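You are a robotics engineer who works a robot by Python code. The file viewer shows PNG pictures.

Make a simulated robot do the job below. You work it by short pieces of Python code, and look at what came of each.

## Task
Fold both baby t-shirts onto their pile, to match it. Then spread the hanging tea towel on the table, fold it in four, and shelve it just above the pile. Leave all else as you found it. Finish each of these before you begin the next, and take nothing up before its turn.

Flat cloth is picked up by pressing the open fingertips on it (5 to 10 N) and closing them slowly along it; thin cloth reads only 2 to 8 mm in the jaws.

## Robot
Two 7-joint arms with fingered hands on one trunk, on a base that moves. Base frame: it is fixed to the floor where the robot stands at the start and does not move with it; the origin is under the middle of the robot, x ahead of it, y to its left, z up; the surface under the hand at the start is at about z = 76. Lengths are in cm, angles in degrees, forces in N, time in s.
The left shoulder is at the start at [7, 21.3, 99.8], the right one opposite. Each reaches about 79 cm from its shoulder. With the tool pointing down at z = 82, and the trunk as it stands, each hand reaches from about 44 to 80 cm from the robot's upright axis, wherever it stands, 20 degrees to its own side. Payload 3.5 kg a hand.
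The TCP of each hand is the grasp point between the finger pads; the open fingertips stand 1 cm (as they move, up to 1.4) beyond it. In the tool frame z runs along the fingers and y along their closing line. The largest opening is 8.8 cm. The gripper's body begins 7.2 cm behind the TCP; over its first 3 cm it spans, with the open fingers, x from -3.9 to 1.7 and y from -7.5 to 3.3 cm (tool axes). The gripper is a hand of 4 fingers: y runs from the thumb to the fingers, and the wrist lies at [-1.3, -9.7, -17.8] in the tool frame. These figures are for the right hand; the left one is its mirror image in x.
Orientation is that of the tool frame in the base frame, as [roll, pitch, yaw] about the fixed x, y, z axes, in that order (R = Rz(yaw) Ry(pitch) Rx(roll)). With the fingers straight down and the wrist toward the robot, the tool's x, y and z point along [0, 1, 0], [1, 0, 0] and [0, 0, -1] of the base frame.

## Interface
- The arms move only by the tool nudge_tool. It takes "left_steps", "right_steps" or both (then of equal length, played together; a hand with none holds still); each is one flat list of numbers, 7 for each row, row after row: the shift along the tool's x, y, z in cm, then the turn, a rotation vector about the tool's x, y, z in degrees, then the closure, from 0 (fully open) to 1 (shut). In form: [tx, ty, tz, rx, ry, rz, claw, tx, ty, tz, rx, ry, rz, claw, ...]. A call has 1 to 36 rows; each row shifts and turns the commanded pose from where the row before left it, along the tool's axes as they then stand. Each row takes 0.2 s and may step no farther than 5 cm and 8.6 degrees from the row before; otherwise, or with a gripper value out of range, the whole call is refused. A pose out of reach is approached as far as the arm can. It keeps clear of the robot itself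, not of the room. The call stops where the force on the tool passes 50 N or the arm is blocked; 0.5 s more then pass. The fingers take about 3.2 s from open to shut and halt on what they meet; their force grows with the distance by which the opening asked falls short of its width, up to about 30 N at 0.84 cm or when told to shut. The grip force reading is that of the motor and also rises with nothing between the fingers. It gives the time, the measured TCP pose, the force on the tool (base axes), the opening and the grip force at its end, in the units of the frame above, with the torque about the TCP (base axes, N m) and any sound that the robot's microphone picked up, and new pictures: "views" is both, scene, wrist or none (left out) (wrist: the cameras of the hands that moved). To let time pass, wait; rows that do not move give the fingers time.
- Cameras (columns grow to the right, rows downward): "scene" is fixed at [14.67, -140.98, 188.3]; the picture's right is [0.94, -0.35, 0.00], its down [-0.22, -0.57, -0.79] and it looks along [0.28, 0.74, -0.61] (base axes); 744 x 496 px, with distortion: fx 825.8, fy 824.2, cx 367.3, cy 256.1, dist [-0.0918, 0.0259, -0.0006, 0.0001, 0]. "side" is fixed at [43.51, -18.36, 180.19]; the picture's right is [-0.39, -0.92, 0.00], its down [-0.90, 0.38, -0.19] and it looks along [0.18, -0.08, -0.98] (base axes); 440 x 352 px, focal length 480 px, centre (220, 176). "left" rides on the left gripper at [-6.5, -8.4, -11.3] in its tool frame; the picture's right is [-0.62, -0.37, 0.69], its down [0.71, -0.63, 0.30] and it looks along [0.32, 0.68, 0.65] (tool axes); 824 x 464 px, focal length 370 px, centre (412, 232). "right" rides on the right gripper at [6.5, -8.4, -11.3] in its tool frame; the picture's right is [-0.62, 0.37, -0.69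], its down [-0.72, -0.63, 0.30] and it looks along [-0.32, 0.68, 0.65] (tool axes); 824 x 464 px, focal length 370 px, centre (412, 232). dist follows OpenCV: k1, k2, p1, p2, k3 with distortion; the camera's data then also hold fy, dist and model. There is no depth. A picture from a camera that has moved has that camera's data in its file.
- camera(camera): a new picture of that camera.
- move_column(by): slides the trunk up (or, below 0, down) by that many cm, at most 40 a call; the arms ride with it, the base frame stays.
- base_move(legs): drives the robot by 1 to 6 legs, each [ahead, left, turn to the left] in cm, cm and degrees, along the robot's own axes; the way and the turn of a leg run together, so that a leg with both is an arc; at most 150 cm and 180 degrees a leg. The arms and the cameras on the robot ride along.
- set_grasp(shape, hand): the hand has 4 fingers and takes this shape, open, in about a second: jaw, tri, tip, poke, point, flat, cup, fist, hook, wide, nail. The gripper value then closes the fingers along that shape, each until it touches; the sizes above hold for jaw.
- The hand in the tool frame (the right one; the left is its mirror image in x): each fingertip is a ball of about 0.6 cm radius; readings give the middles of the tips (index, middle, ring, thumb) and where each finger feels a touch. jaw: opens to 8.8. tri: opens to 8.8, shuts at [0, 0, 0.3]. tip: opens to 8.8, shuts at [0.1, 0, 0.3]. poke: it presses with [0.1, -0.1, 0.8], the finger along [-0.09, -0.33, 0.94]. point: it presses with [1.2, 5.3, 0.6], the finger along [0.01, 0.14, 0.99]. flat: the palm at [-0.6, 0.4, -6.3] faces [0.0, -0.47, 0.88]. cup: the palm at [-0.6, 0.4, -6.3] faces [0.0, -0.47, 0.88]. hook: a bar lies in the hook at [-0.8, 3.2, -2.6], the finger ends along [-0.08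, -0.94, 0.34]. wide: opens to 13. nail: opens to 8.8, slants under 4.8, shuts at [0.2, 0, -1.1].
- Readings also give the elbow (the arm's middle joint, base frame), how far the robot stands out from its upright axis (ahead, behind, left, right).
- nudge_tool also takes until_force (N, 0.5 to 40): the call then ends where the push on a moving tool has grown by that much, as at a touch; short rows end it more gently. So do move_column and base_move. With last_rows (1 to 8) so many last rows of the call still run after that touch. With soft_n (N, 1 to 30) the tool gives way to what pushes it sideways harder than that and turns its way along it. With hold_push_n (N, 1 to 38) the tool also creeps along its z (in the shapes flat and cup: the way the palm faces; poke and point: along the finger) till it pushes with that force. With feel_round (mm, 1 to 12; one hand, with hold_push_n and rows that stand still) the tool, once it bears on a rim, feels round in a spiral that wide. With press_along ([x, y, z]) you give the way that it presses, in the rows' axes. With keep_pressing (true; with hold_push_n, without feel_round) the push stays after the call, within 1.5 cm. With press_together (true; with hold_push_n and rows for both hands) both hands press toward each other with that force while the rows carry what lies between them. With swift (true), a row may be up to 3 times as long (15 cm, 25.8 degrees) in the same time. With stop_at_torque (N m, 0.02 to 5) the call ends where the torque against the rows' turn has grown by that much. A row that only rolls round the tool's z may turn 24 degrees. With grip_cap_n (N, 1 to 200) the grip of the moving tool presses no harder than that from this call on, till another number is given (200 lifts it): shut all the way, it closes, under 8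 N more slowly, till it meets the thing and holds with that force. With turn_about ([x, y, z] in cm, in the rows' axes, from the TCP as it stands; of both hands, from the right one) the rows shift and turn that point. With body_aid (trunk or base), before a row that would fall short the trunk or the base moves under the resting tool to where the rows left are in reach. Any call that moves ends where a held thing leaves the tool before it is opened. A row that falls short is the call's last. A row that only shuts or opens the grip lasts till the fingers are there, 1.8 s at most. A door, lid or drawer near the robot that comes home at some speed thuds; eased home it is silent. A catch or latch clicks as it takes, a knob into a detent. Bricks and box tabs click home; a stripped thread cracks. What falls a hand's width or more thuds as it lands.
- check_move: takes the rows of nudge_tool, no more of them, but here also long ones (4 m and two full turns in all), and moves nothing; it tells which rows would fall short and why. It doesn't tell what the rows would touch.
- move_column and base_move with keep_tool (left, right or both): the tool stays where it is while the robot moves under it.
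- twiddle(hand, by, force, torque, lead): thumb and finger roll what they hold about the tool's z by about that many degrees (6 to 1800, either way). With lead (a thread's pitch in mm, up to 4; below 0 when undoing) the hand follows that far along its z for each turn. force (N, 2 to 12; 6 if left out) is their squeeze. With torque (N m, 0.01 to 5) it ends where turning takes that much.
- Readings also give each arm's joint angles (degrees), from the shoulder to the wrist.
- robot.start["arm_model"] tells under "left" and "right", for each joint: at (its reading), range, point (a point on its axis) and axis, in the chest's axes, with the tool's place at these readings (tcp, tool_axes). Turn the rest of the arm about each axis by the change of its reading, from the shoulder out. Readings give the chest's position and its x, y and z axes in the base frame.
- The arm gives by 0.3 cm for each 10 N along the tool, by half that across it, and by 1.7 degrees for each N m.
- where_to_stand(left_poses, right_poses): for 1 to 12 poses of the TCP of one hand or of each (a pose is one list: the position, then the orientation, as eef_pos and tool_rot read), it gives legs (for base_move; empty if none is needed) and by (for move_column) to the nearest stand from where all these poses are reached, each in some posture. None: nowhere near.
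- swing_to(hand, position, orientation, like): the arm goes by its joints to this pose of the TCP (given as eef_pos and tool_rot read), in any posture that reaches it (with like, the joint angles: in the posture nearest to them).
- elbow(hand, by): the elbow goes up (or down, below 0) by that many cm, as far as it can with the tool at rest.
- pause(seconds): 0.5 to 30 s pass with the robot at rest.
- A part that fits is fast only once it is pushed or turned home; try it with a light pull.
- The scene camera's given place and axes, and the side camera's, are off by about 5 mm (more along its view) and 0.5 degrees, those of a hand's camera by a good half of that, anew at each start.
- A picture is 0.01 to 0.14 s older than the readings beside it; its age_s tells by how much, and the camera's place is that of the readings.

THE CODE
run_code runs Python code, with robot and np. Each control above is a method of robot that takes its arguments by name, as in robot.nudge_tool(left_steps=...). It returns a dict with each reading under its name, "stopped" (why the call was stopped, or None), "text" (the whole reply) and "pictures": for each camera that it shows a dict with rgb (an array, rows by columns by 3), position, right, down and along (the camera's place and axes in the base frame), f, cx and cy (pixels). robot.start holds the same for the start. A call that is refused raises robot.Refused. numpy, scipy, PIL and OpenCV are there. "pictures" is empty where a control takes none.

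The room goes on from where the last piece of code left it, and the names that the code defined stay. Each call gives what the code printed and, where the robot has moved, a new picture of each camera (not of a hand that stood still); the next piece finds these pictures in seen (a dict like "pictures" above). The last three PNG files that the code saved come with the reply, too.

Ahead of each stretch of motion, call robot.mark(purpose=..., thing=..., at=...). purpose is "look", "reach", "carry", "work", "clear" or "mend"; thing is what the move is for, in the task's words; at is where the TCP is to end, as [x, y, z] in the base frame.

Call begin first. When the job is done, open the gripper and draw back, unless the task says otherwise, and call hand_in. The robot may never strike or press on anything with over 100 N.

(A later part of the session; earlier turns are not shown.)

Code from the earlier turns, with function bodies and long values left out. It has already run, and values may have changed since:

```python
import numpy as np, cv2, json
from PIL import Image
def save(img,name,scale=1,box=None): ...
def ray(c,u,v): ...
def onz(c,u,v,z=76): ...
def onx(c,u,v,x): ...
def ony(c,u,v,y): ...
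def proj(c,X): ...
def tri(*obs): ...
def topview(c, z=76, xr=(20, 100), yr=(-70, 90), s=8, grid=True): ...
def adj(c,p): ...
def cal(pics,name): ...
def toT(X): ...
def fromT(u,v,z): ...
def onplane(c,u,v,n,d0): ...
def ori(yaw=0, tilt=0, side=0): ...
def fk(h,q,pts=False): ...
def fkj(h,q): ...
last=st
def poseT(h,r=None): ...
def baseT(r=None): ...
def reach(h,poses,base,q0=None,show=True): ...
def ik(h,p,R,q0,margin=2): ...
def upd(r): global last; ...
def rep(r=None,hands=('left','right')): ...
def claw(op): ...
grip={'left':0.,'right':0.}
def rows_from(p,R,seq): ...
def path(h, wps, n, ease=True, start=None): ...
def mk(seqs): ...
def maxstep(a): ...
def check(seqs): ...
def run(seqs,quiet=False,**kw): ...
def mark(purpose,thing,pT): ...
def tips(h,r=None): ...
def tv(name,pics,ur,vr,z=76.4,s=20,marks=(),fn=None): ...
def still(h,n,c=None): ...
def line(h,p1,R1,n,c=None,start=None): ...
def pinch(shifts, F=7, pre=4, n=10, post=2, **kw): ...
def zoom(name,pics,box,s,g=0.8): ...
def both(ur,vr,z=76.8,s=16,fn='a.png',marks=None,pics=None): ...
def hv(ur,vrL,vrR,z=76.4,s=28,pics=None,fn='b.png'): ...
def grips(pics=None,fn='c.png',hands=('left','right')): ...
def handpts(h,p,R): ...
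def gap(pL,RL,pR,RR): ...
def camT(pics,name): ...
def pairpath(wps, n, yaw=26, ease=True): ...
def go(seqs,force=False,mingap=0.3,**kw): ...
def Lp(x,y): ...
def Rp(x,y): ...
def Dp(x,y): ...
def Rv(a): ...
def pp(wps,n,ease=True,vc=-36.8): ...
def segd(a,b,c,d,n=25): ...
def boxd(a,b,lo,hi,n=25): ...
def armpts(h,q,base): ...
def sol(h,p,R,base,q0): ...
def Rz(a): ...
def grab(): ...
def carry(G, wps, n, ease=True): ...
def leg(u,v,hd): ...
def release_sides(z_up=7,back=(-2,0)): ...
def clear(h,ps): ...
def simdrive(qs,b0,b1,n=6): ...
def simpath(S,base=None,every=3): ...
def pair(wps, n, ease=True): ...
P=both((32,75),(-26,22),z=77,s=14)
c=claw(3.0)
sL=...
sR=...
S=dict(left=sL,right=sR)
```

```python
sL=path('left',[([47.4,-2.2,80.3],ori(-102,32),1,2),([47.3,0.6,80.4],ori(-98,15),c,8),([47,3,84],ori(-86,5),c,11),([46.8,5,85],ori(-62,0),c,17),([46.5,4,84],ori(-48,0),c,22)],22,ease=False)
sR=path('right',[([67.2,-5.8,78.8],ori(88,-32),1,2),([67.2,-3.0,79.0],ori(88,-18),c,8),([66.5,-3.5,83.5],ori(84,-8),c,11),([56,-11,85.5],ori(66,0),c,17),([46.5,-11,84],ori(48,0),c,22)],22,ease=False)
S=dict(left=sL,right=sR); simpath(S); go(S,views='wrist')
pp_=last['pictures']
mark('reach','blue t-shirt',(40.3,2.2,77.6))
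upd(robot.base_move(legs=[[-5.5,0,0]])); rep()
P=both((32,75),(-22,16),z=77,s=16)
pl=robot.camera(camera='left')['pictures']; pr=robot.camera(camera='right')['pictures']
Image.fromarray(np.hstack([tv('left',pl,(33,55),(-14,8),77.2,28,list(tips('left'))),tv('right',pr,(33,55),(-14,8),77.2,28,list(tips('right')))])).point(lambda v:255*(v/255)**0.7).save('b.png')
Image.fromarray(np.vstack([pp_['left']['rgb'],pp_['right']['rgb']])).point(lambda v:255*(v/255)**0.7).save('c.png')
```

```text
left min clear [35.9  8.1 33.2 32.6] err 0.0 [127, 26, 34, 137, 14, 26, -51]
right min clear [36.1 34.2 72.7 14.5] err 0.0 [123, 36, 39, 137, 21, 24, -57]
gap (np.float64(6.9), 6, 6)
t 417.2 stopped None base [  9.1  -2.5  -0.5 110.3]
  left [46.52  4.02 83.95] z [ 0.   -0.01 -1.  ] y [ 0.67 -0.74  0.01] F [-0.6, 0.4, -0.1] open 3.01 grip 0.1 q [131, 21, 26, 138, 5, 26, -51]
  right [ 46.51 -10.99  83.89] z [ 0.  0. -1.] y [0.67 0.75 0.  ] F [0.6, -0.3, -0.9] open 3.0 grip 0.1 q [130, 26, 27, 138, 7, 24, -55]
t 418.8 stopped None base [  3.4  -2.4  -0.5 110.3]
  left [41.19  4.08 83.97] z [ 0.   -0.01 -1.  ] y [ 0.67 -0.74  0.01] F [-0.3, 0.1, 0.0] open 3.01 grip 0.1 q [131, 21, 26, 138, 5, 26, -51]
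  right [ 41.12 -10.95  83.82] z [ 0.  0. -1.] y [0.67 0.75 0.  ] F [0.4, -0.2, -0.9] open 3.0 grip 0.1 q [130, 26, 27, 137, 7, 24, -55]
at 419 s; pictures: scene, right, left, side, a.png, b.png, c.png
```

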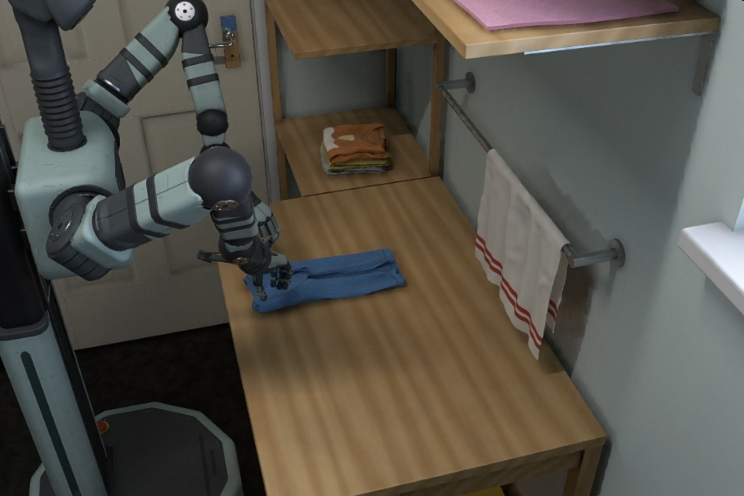

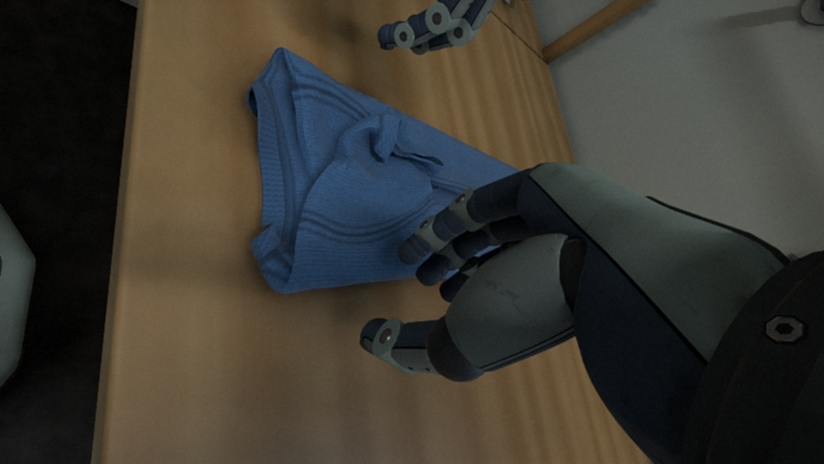

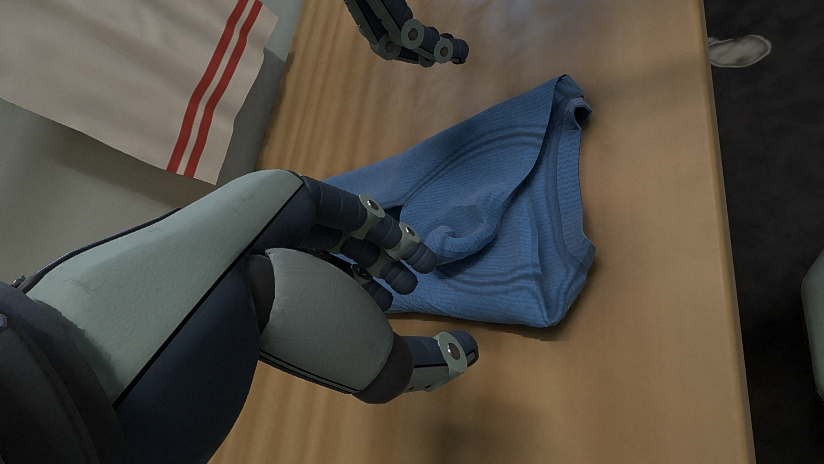

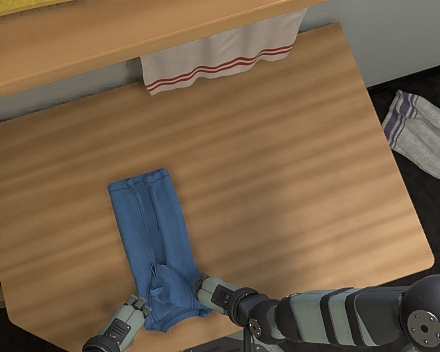

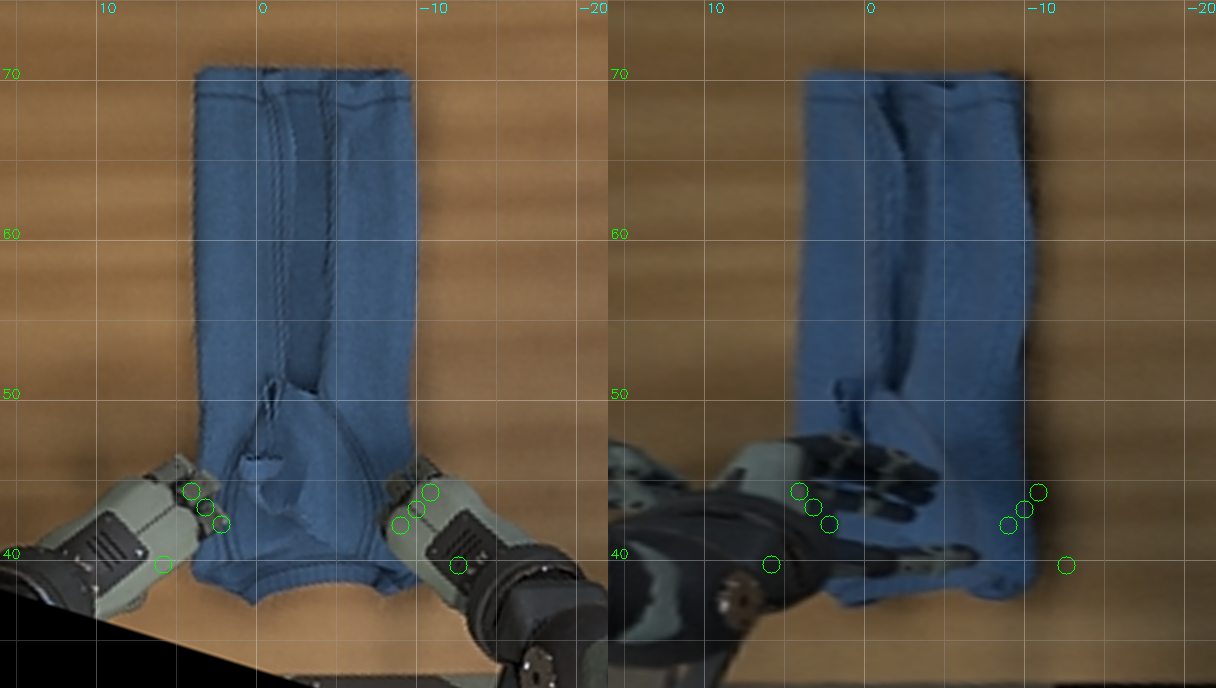

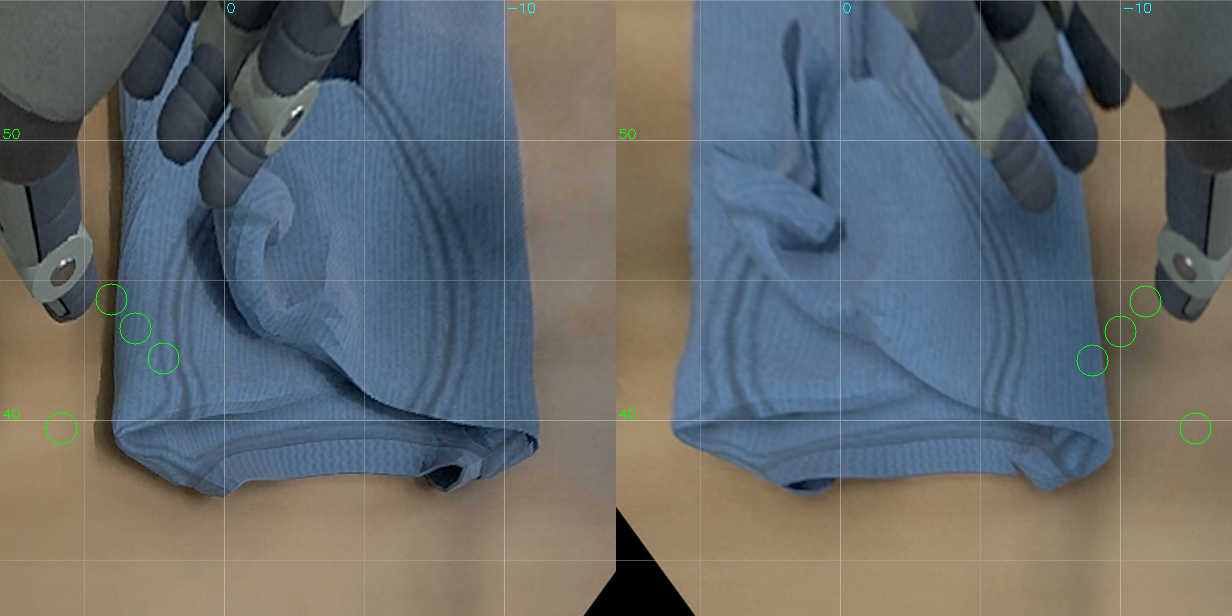

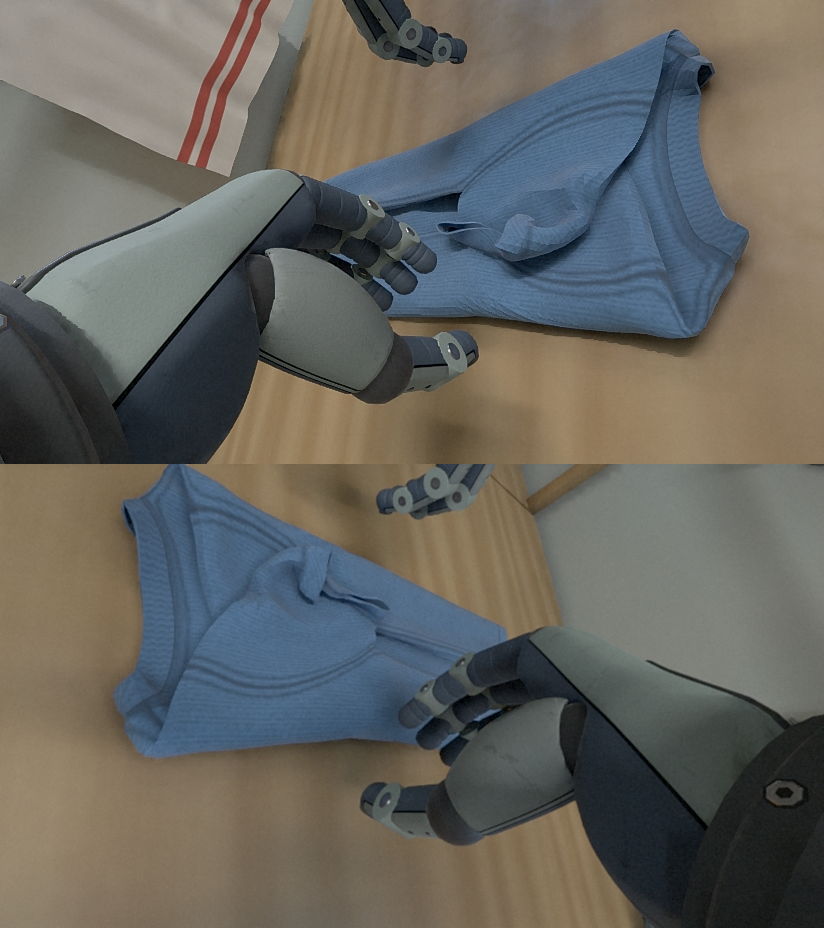

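```python
c=grip['left']
go(dict(left=path('left',[((39.8,2.4,80.6),ori(-38,5),c)],5),right=path('right',[((39.6,-8.4,80.6),ori(36,5),c)],5)),views='wrist')
hv((33,50),(-7,9),(-15,1),z=77.2,s=36)
print(tips('left').round(1),tips('right').round(1))
```

```text
gap (np.float64(4.2), 6, 6)
t 420.3 stopped None base [  3.4  -2.4  -0.5 110.3]
  left [39.72  2.41 80.63] z [ 0.07 -0.05 -1.  ] y [ 0.78 -0.62  0.09] F [-0.2, 0.5, -0.1] open 3.01 grip 0.0 q [121, 14, 28, 140, 6, 48, -41]
  right [39.56 -8.44 80.69] z [ 0.07  0.06 -1.  ] y [0.8  0.59 0.09] F [0.5, 0.1, -0.8] open 3.0 grip 0.1 q [120, 17, 30, 140, 8, 49, -41]
[[41.1  0.7 80.5]
 [41.9  1.8 80.6]
 [42.8  2.9 80.8]
 [38.   3.8 80.2]] [[41.  -6.7 80.6]
 [41.8 -7.9 80.6]
 [42.6 -9.  80.9]
 [37.8 -9.8 80.3]]
at 420 s; pictures: scene, right, left, side, b.png
```

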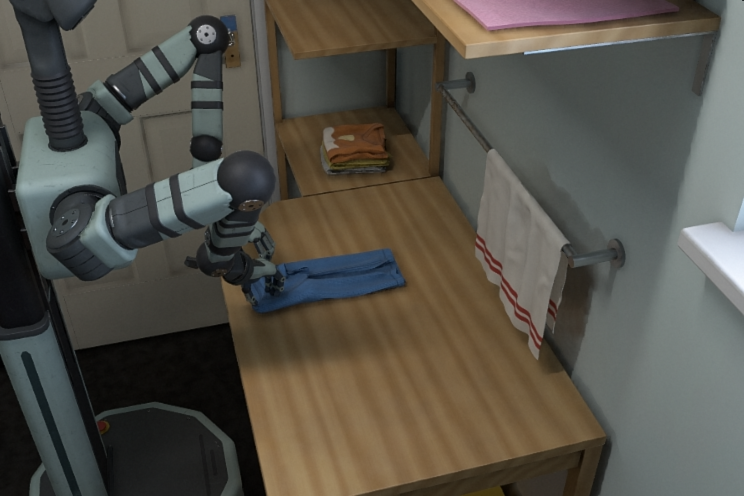

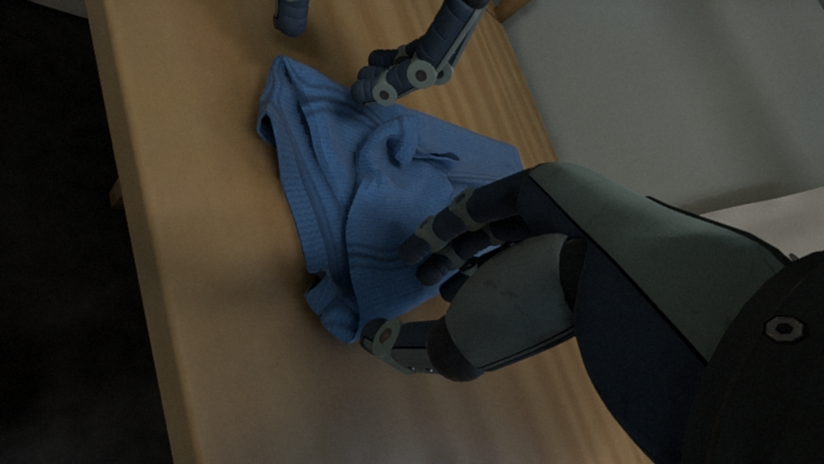

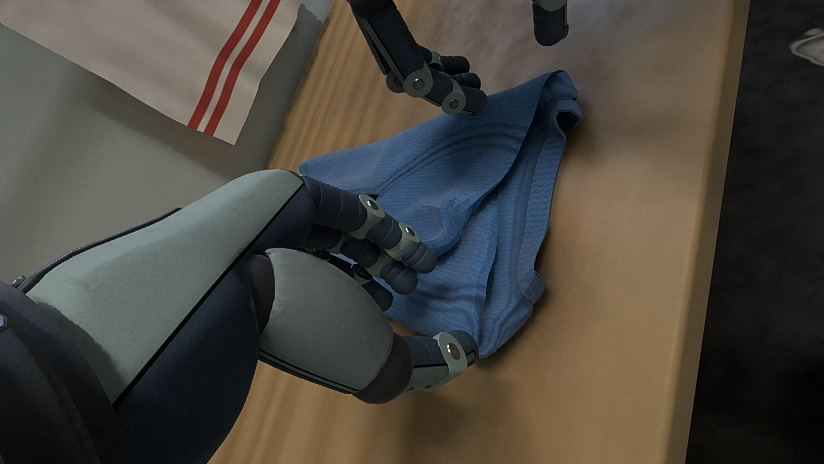

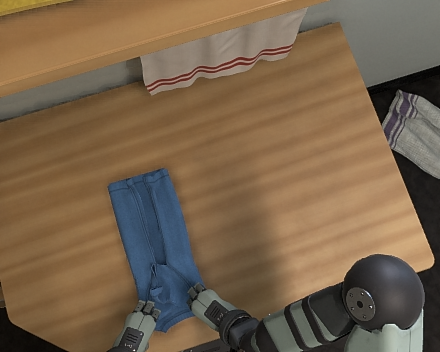

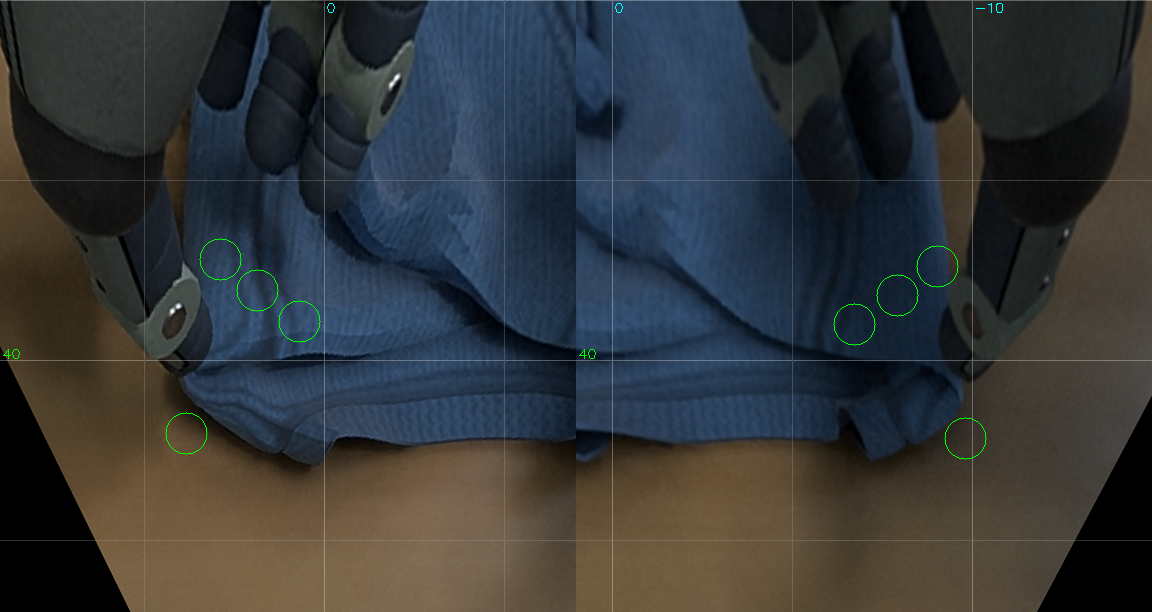

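```python
go(dict(left=line('left',(39.75,2.4,76.9),ori(-38,5),4),right=line('right',(39.35,-8.55,76.9),ori(36,5),4)),until_force=3)
pinch({'left':0.8,'right':0.8},F=6,pre=4,n=8,post=2,grip_cap_n=16,views='wrist')
Image.fromarray(np.vstack([last['pictures']['left']['rgb'],last['pictures']['right']['rgb']])).point(lambda v:255*(v/255)**0.7).save('c.png')
if min(last['left_opening'],last['right_opening'])>0.45:
    mark('work','blue t-shirt',(67,2,81))
    def pp(wps,n,ease=True,vc=-3.0,sk=0.1):
        Ls=[((u+sk,vc+hs,z),Rv(a)@ori(-yw,0),c,t) for u,z,hs,a,yw,c,t in wps]
        Rs=[((u-sk,vc-hs,z),Rv(a)@ori(yw,0),c,t) for u,z,hs,a,yw,c,t in wps]
        return dict(left=path('left',Ls,n,ease),right=path('right',Rs,n,ease))
    go(pp([(41.0,80.5,5.1,2,36,1,3),(43.8,85.3,5.3,-3,34,1,8),(50.5,88.8,5.3,-10,33,1,16)],11),views='wrist')
    P=both((32,78),(-22,16),z=77,s=16)
```

```text
gap (np.float64(4.3), 6, 6)
t 422.4 stopped stopped in row 4 (right hand): the force on the tool changed by as much as was asked; the commanded pose now lies on the row's line, as far along as the tool got base [  3.4  -2.4  -0.5 110.3]
  left [39.77  2.41 77.52] z [ 0.07 -0.05 -1.  ] y [ 0.78 -0.62  0.09] F [-0.5, 0.1, 0.5] open 3.04 grip 0.0 q [113, 16, 27, 136, 0, 51, -49]
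  right [39.43 -8.49 77.58] z [ 0.07  0.05 -1.  ] y [0.81 0.58 0.09] F [0.7, -0.3, 0.6] open 3.06 grip 0.0 q [112, 17, 29, 137, 4, 52, -47]
t 425.6 stopped None base [  3.4  -2.4  -0.5 110.3]
  left [40.37  1.84 77.24] z [ 0.07 -0.05 -1.  ] y [ 0.78 -0.62  0.09] F [-1.1, 1.3, 7.3] open 0.95 grip 15.7 q [112, 14, 27, 134, 1, 50, -48]
  right [39.97 -7.94 77.5 ] z [ 0.07  0.05 -1.  ] y [0.81 0.58 0.09] F [-0.9, -0.3, 7.1] open 0.85 grip 16.3 q [112, 16, 29, 135, 4, 51, -46]
gap (np.float64(3.2), 6, 6)
t 428.3 stopped None base [  3.4  -2.4  -0.5 110.3]
  left [50.66  2.36 88.49] z [-0.18 -0.   -0.98] y [ 0.83 -0.54 -0.15] F [-0.1, -0.4, -0.1] open 0.86 grip 16.0 q [135, 14, 32, 114, 16, -2, -26]
  right [50.47 -8.32 88.48] z [-0.18 -0.01 -0.98] y [ 0.82  0.54 -0.15] F [0.1, 0.1, -0.8] open 0.54 grip 15.9 q [134, 15, 35, 114, 18, -2, -28]
at 428 s; pictures: scene, right, left, side, c.png, a.png
```

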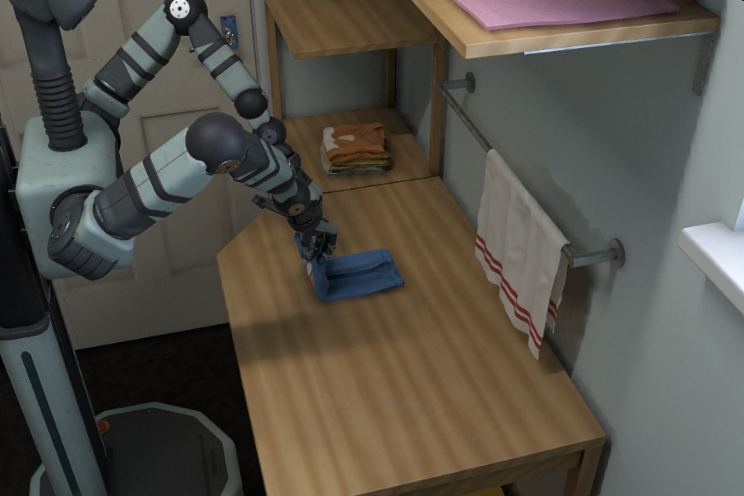

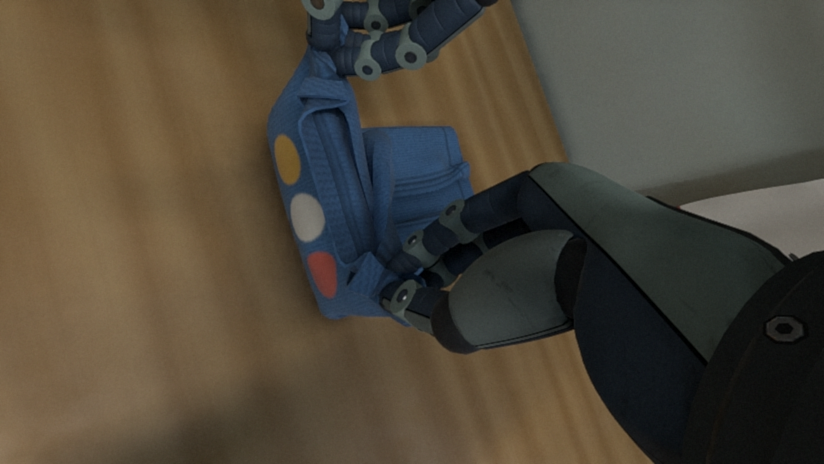

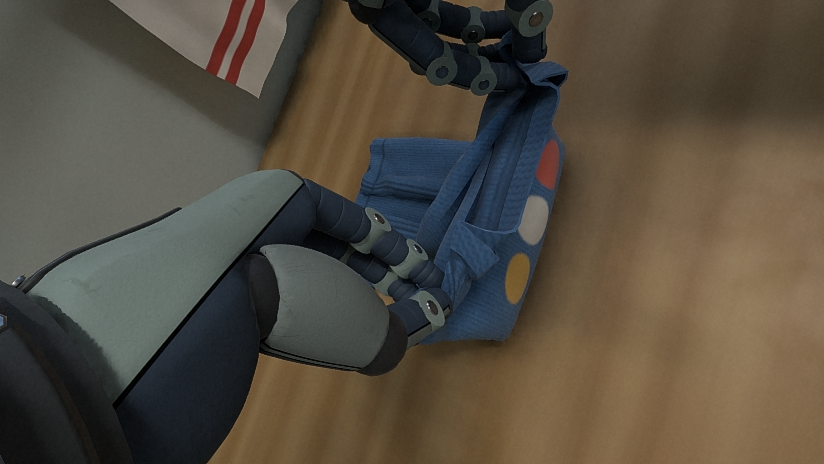

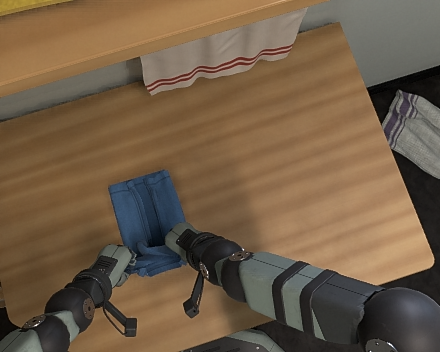

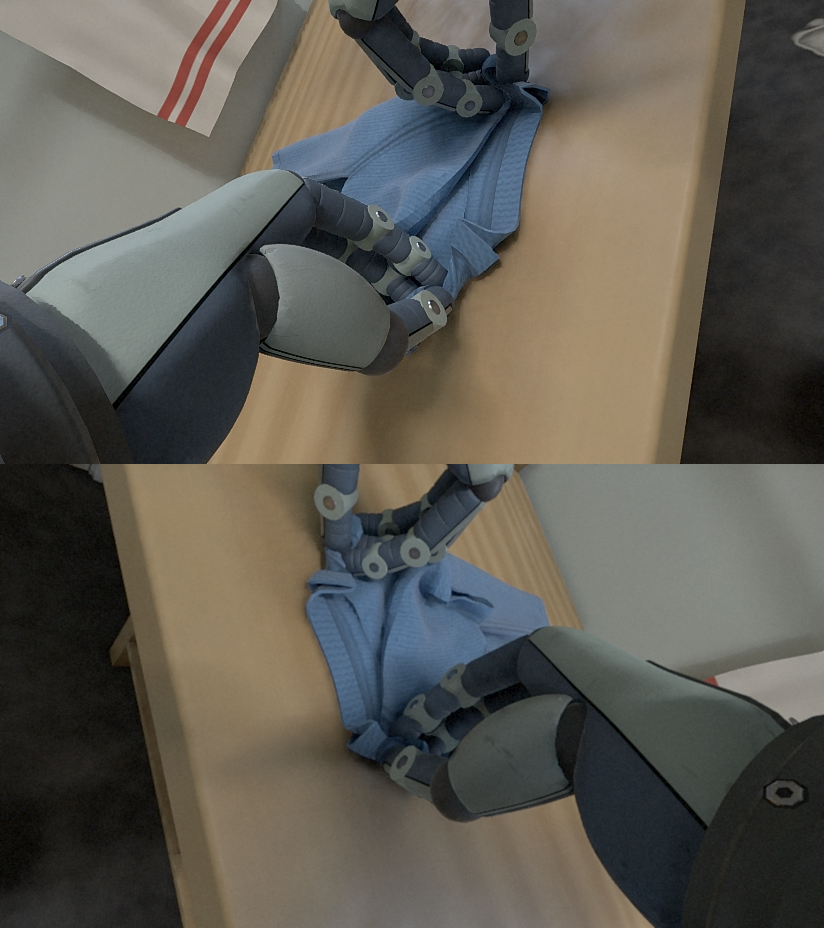

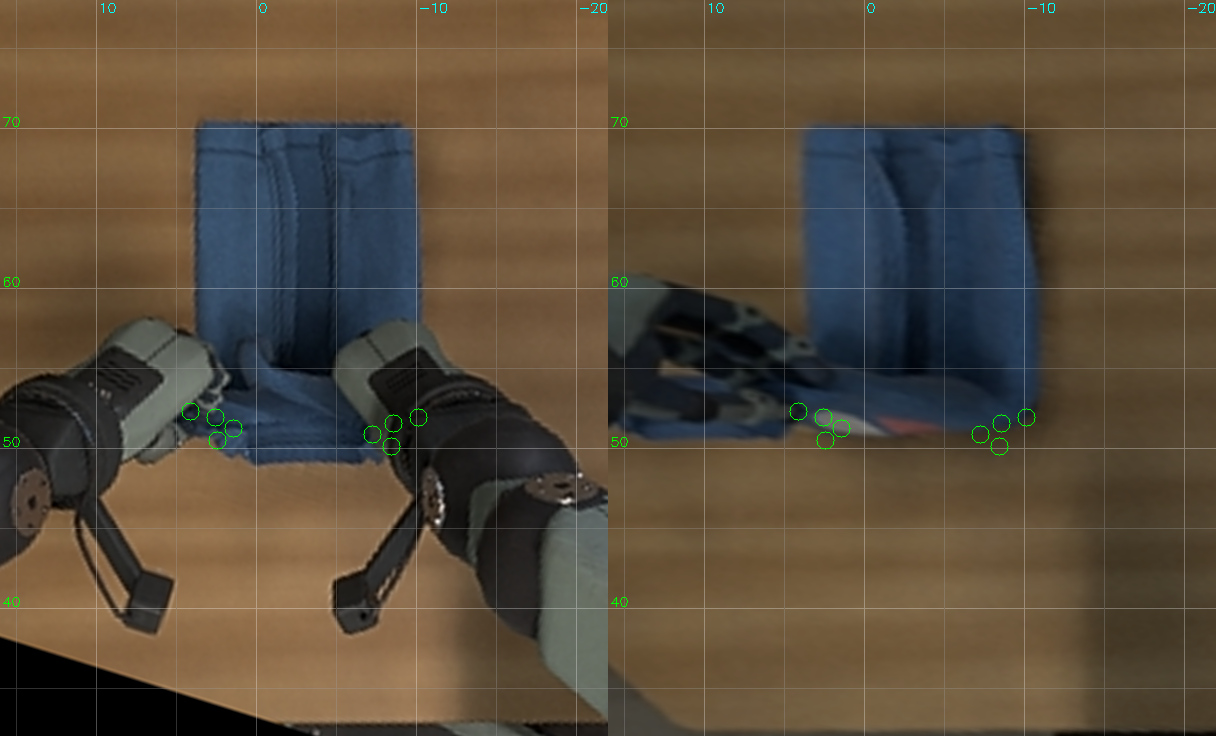

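```python
upd(robot.base_move(legs=[[8.5,0,0]])); rep()
S=pp([(63.2,85.4,5.3,-22,33,1,5),(65.8,82.6,5.3,-30,33,1,9)],8,vc=-2.8); simpath(S); go(S,views='wrist')
P=both((45,85),(-22,16),z=77.5,s=16)
Image.fromarray(np.vstack([last['pictures']['left']['rgb'],last['pictures']['right']['rgb']])).point(lambda v:255*(v/255)**0.7).save('c.png')
```

```text
t 430.3 stopped None base [ 11.6  -2.8  -0.6 110.3]
  left [59.06  2.24 88.58] z [-0.17 -0.   -0.98] y [ 0.83 -0.54 -0.14] F [0.3, -0.5, -0.1] open 0.86 grip 16.2 q [135, 14, 32, 114, 16, -2, -26]
  right [58.85 -8.42 88.57] z [-0.17 -0.01 -0.98] y [ 0.83  0.54 -0.15] F [0.4, 0.5, -0.9] open 0.54 grip 15.8 q [134, 15, 35, 114, 18, -2, -28]
left min clear [25.8 10.1 44.6 13.7] err 0.0 [110, 7, 34, 69, 19, -39, -34]
right min clear [43.6 41.5 79.2 13.9] err 0.0 [109, 6, 36, 68, 22, -39, -36]
gap (np.float64(4.0), 6, 6)
t 432.7 stopped None base [ 11.6  -2.8  -0.6 110.2]
  left [65.97  2.51 82.56] z [-0.5  -0.   -0.87] y [ 0.73 -0.54 -0.42] F [-0.4, -0.2, -0.1] open 0.86 grip 16.2 q [113, 6, 30, 74, 14, -37, -30]
  right [65.78 -8.09 82.61] z [-0.5   0.   -0.86] y [ 0.73  0.54 -0.42] F [0.3, 0.0, -0.5] open 0.53 grip 15.7 q [112, 6, 32, 73, 16, -38, -32]
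at 433 s; pictures: scene, right, left, side, a.png, c.png
```

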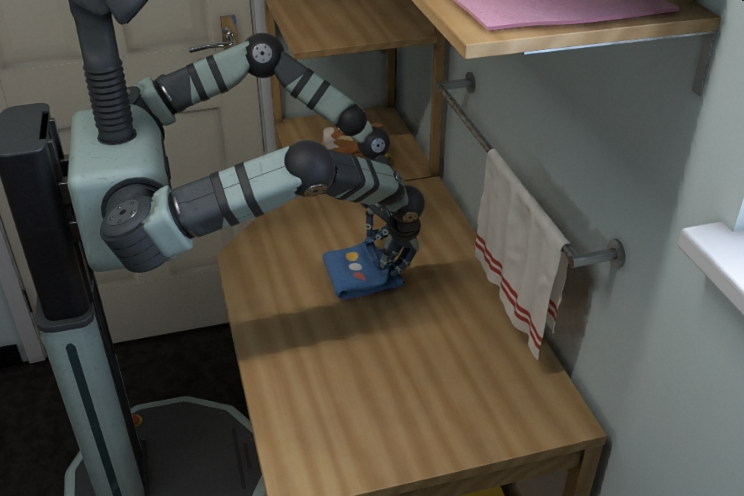

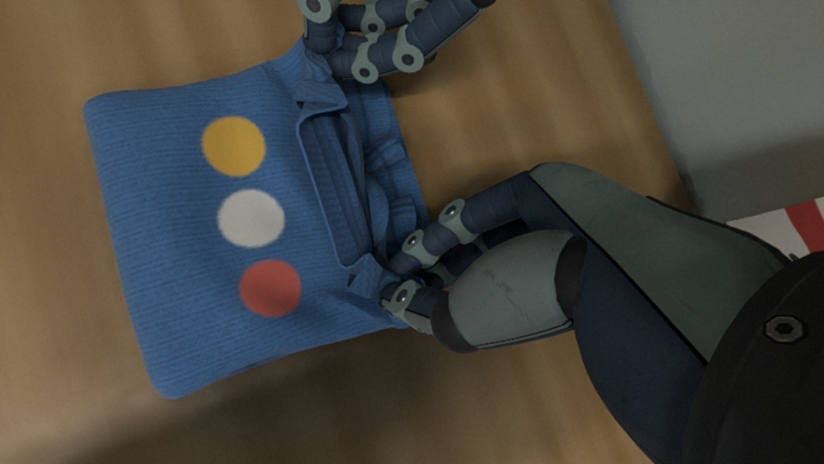

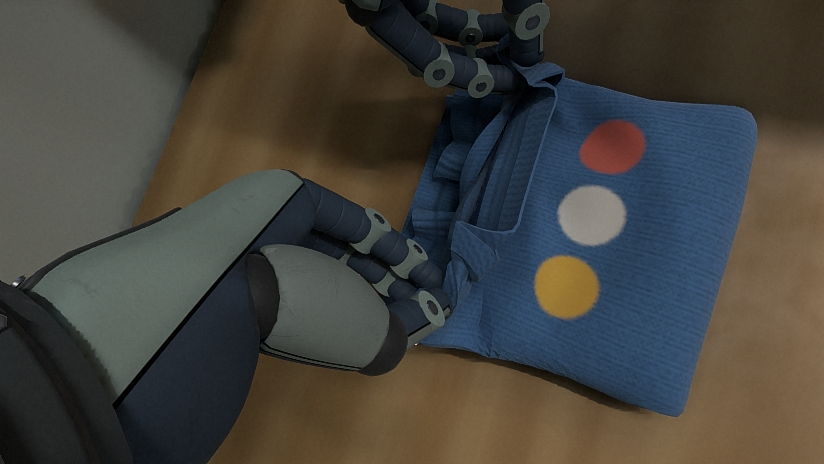

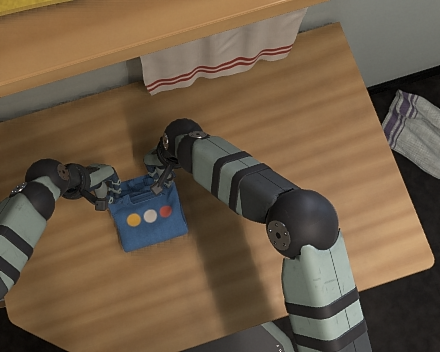

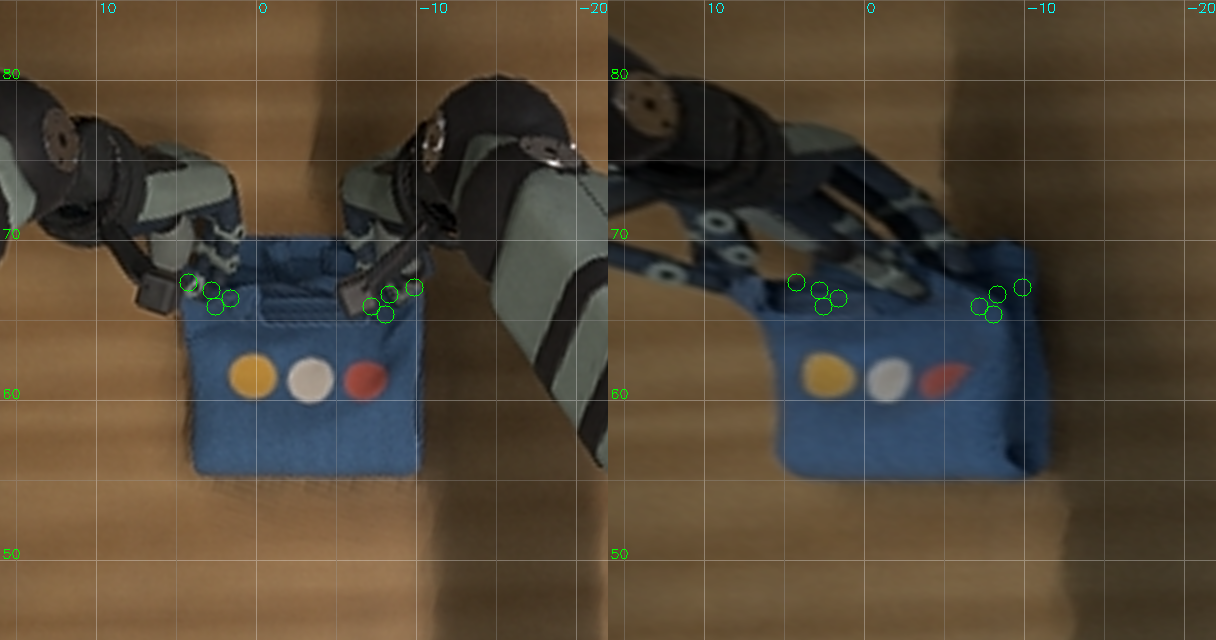

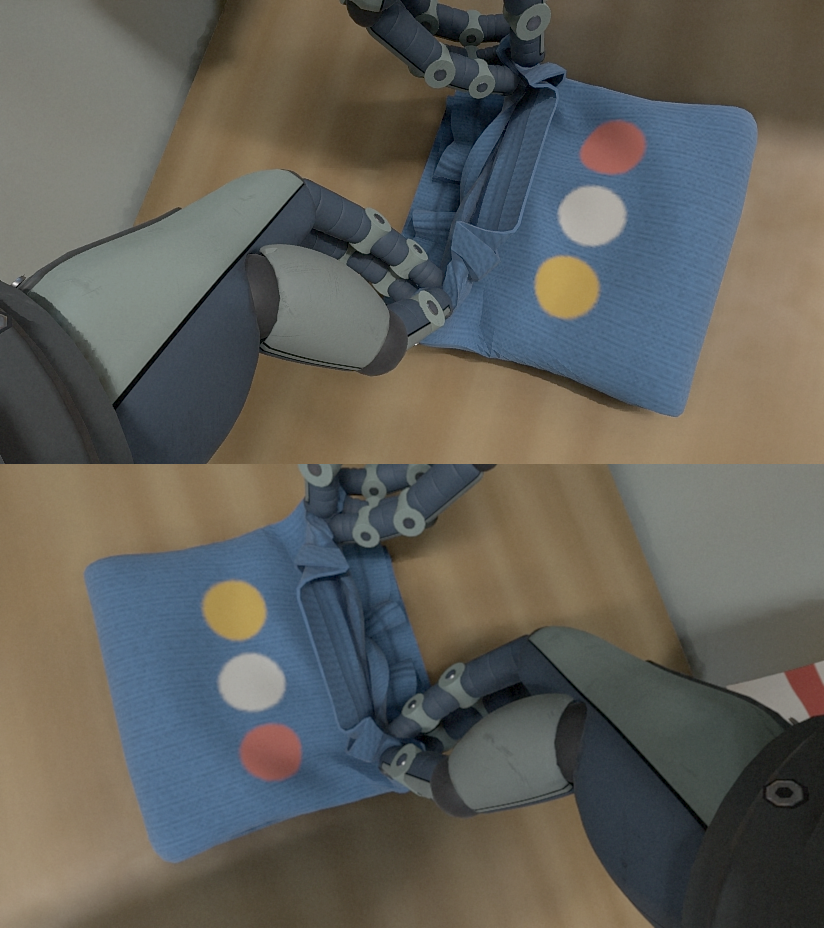

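```python
c=claw(2.6)
S=pp([(67.2,80.6,5.3,-37,33,1,4),(67.4,80.5,5.3,-37,33,claw(1.4),6),(68.4,80.6,5.3,-35,33,c,9),(71.6,81.0,5.3,-24,33,c,13),(72.6,84.0,6.0,-12,38,c,16),(70.0,86,7.0,0,52,claw(3.0),19)],19,ease=False,vc=-2.8)
simpath(S); go(S,views='wrist')
P=both((45,85),(-22,16),z=78,s=16)
Image.fromarray(np.vstack([last['pictures']['left']['rgb'],last['pictures']['right']['rgb']])).point(lambda v:255*(v/255)**0.7).save('c.png')
zoom('scene',P,(300,200,440,320),7,0.7).save('b.png')
```

```text
left min clear [23.   7.  41.7 10.6] err 0.0 [118, 16, 31, 85, 5, -15, -59]
right min clear [41.8 42.8 81.8 10.8] err 0.0 [117, 16, 33, 84, 6, -16, -60]
gap (np.float64(4.0), 6, 6)
t 437.3 stopped None base [ 11.6  -2.8  -0.6 110.2]
  left [70.08  4.09 86.07] z [ 0.  0. -1.] y [ 0.61 -0.79  0.  ] F [0.1, 0.1, 0.4] open 3.04 grip 0.0 q [122, 12, 23, 88, -3, -13, -53]
  right [69.81 -9.83 86.01] z [ 0.01 -0.   -1.  ] y [0.61 0.79 0.  ] F [0.5, -0.2, -0.8] open 2.98 grip 0.0 q [121, 14, 27, 88, 0, -14, -56]
at 437 s; pictures: scene, right, left, side, a.png, c.png, b.png
```

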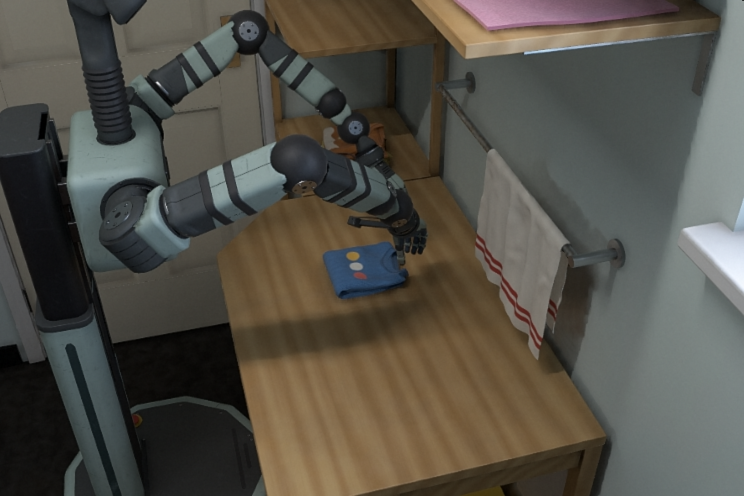

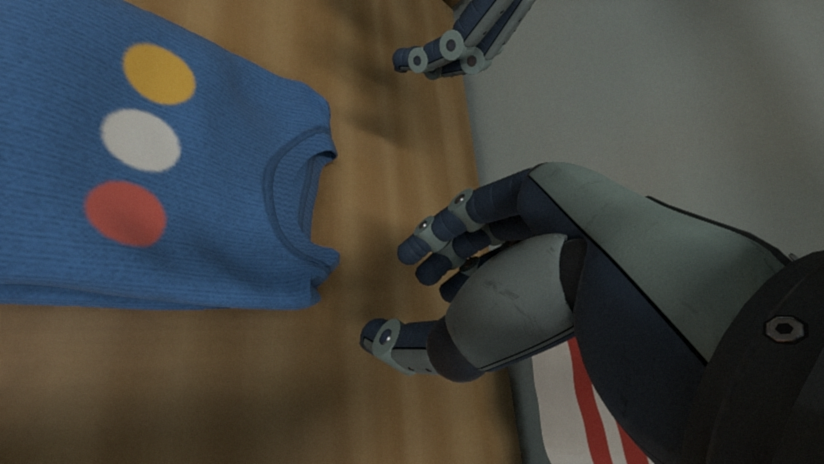

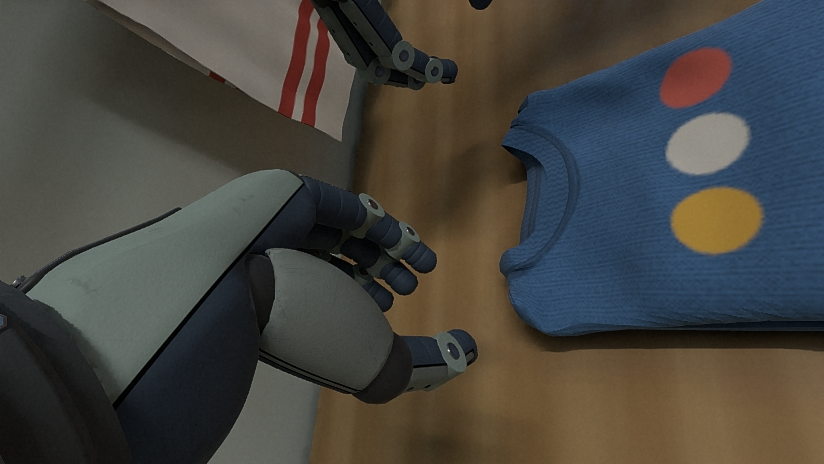

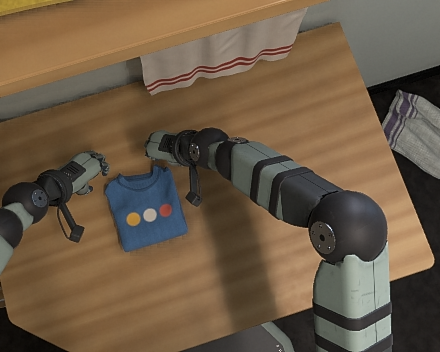

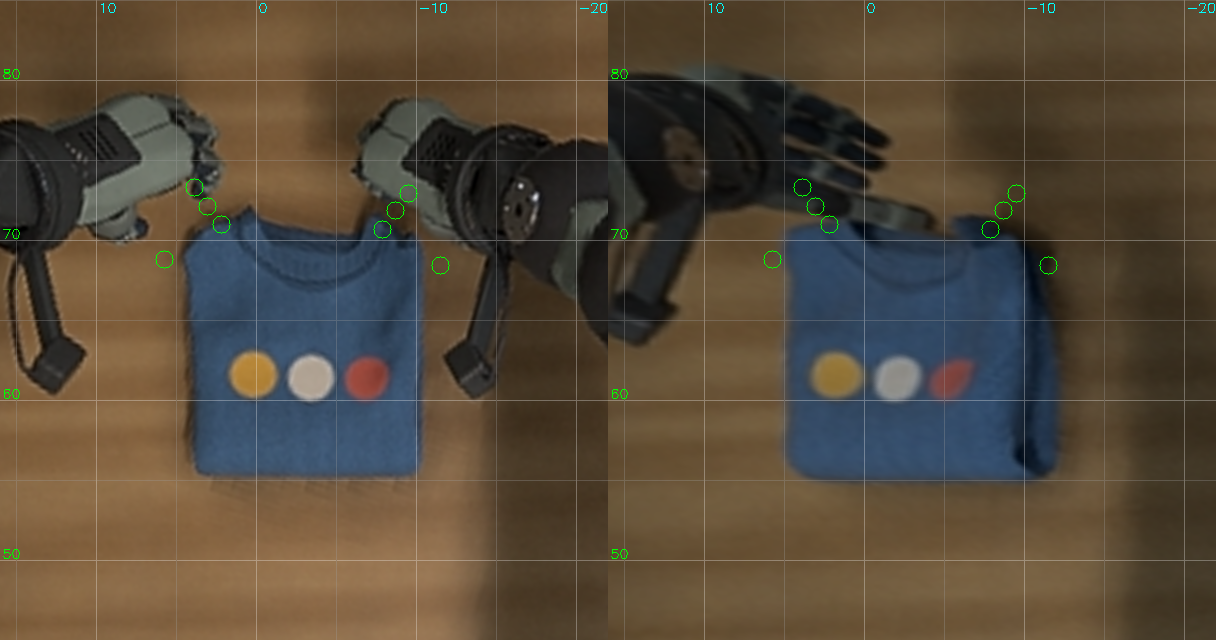

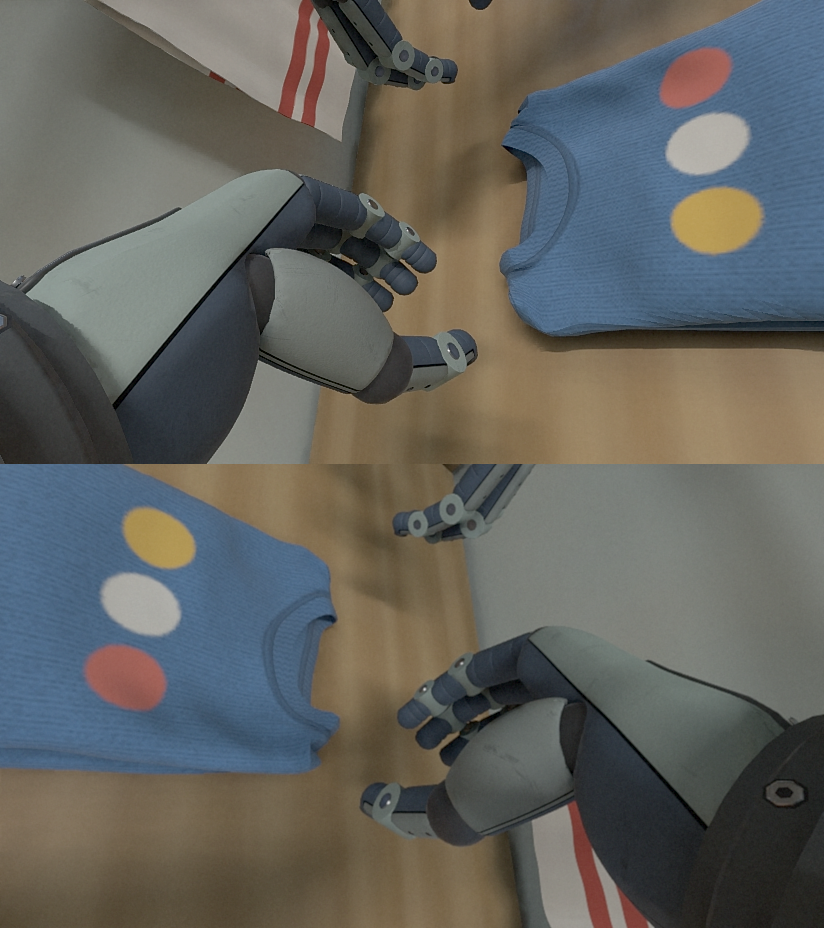

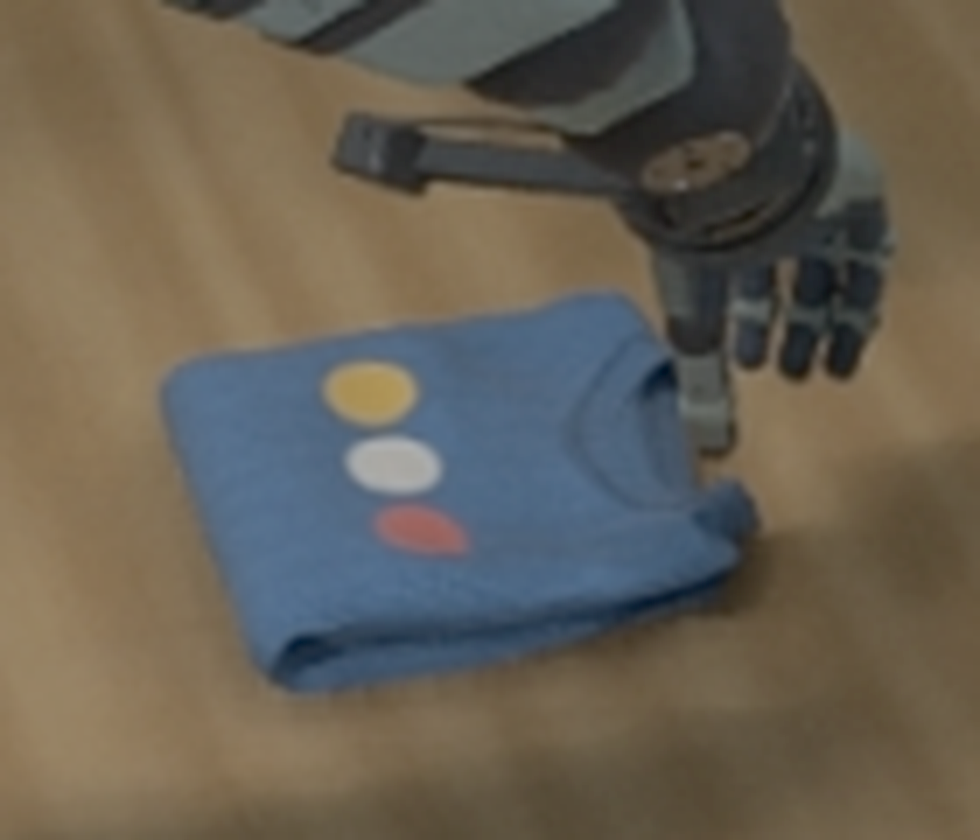

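```python
c=claw(3.3)
mark('reach','blue t-shirt',(63.6,2.7,77.8))
upd(robot.move_column(by=-17,keep_tool='both')); rep()
S=dict(left=path('left',[((65.5,3.3,84.3),ori(-72,10),c),((63.7,2.8,81.8),ori(-78,14),c)],8),right=path('right',[((65.5,-8.9,84.3),ori(70,10),c),((63.6,-8.4,81.8),ori(78,14),c)],8))
simpath(S); go(S,views='wrist')
hv((52,76),(-6,10),(-16,0),z=76.8,s=32)
print(tips('left').round(1),tips('right').round(1))
```

```text
t 440.3 stopped None base [11.6 -2.8 -0.6 93.3]
  left [70.09  4.21 86.08] z [ 0.  0. -1.] y [ 0.61 -0.79 -0.  ] F [-0.3, 0.2, 0.4] open 3.04 grip 0.1 q [141, 14, 28, 85, 4, -33, -47]
  right [69.88 -9.81 86.03] z [ 0.  0. -1.] y [0.61 0.79 0.  ] F [0.2, -0.1, -1.0] open 2.98 grip 0.0 q [140, 15, 31, 85, 7, -33, -49]
left min clear [25.7  7.  32.4 17.2] err 0.0 [132, 29, 33, 96, -8, -33, -73]
right min clear [48.5 46.  83.9 17.8] err 0.0 [130, 29, 36, 95, -6, -34, -74]
gap (np.float64(2.8), 6, 6)
t 442.4 stopped None base [11.6 -2.8 -0.6 93.4]
  left [63.7   2.73 81.78] z [ 0.05 -0.24 -0.97] y [ 0.21 -0.95  0.25] F [-0.2, 0.0, 0.4] open 3.42 grip 0.0 q [136, 27, 27, 98, -15, -31, -70]
  right [63.52 -8.39 81.66] z [ 0.05  0.24 -0.97] y [0.21 0.95 0.24] F [0.4, -0.2, -0.8] open 3.23 grip 0.0 q [134, 27, 30, 98, -12, -31, -71]
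[[63.7  0.4 82.1]
 [65.   0.6 82.1]
 [66.4  1.1 82.4]
 [63.2  4.9 81. ]] [[ 63.5  -6.1  81.8]
 [ 64.8  -6.4  81.9]
 [ 66.2  -6.7  82.3]
 [ 63.2 -10.5  80.9]]
at 442 s; pictures: scene, right, left, side, b.png
```

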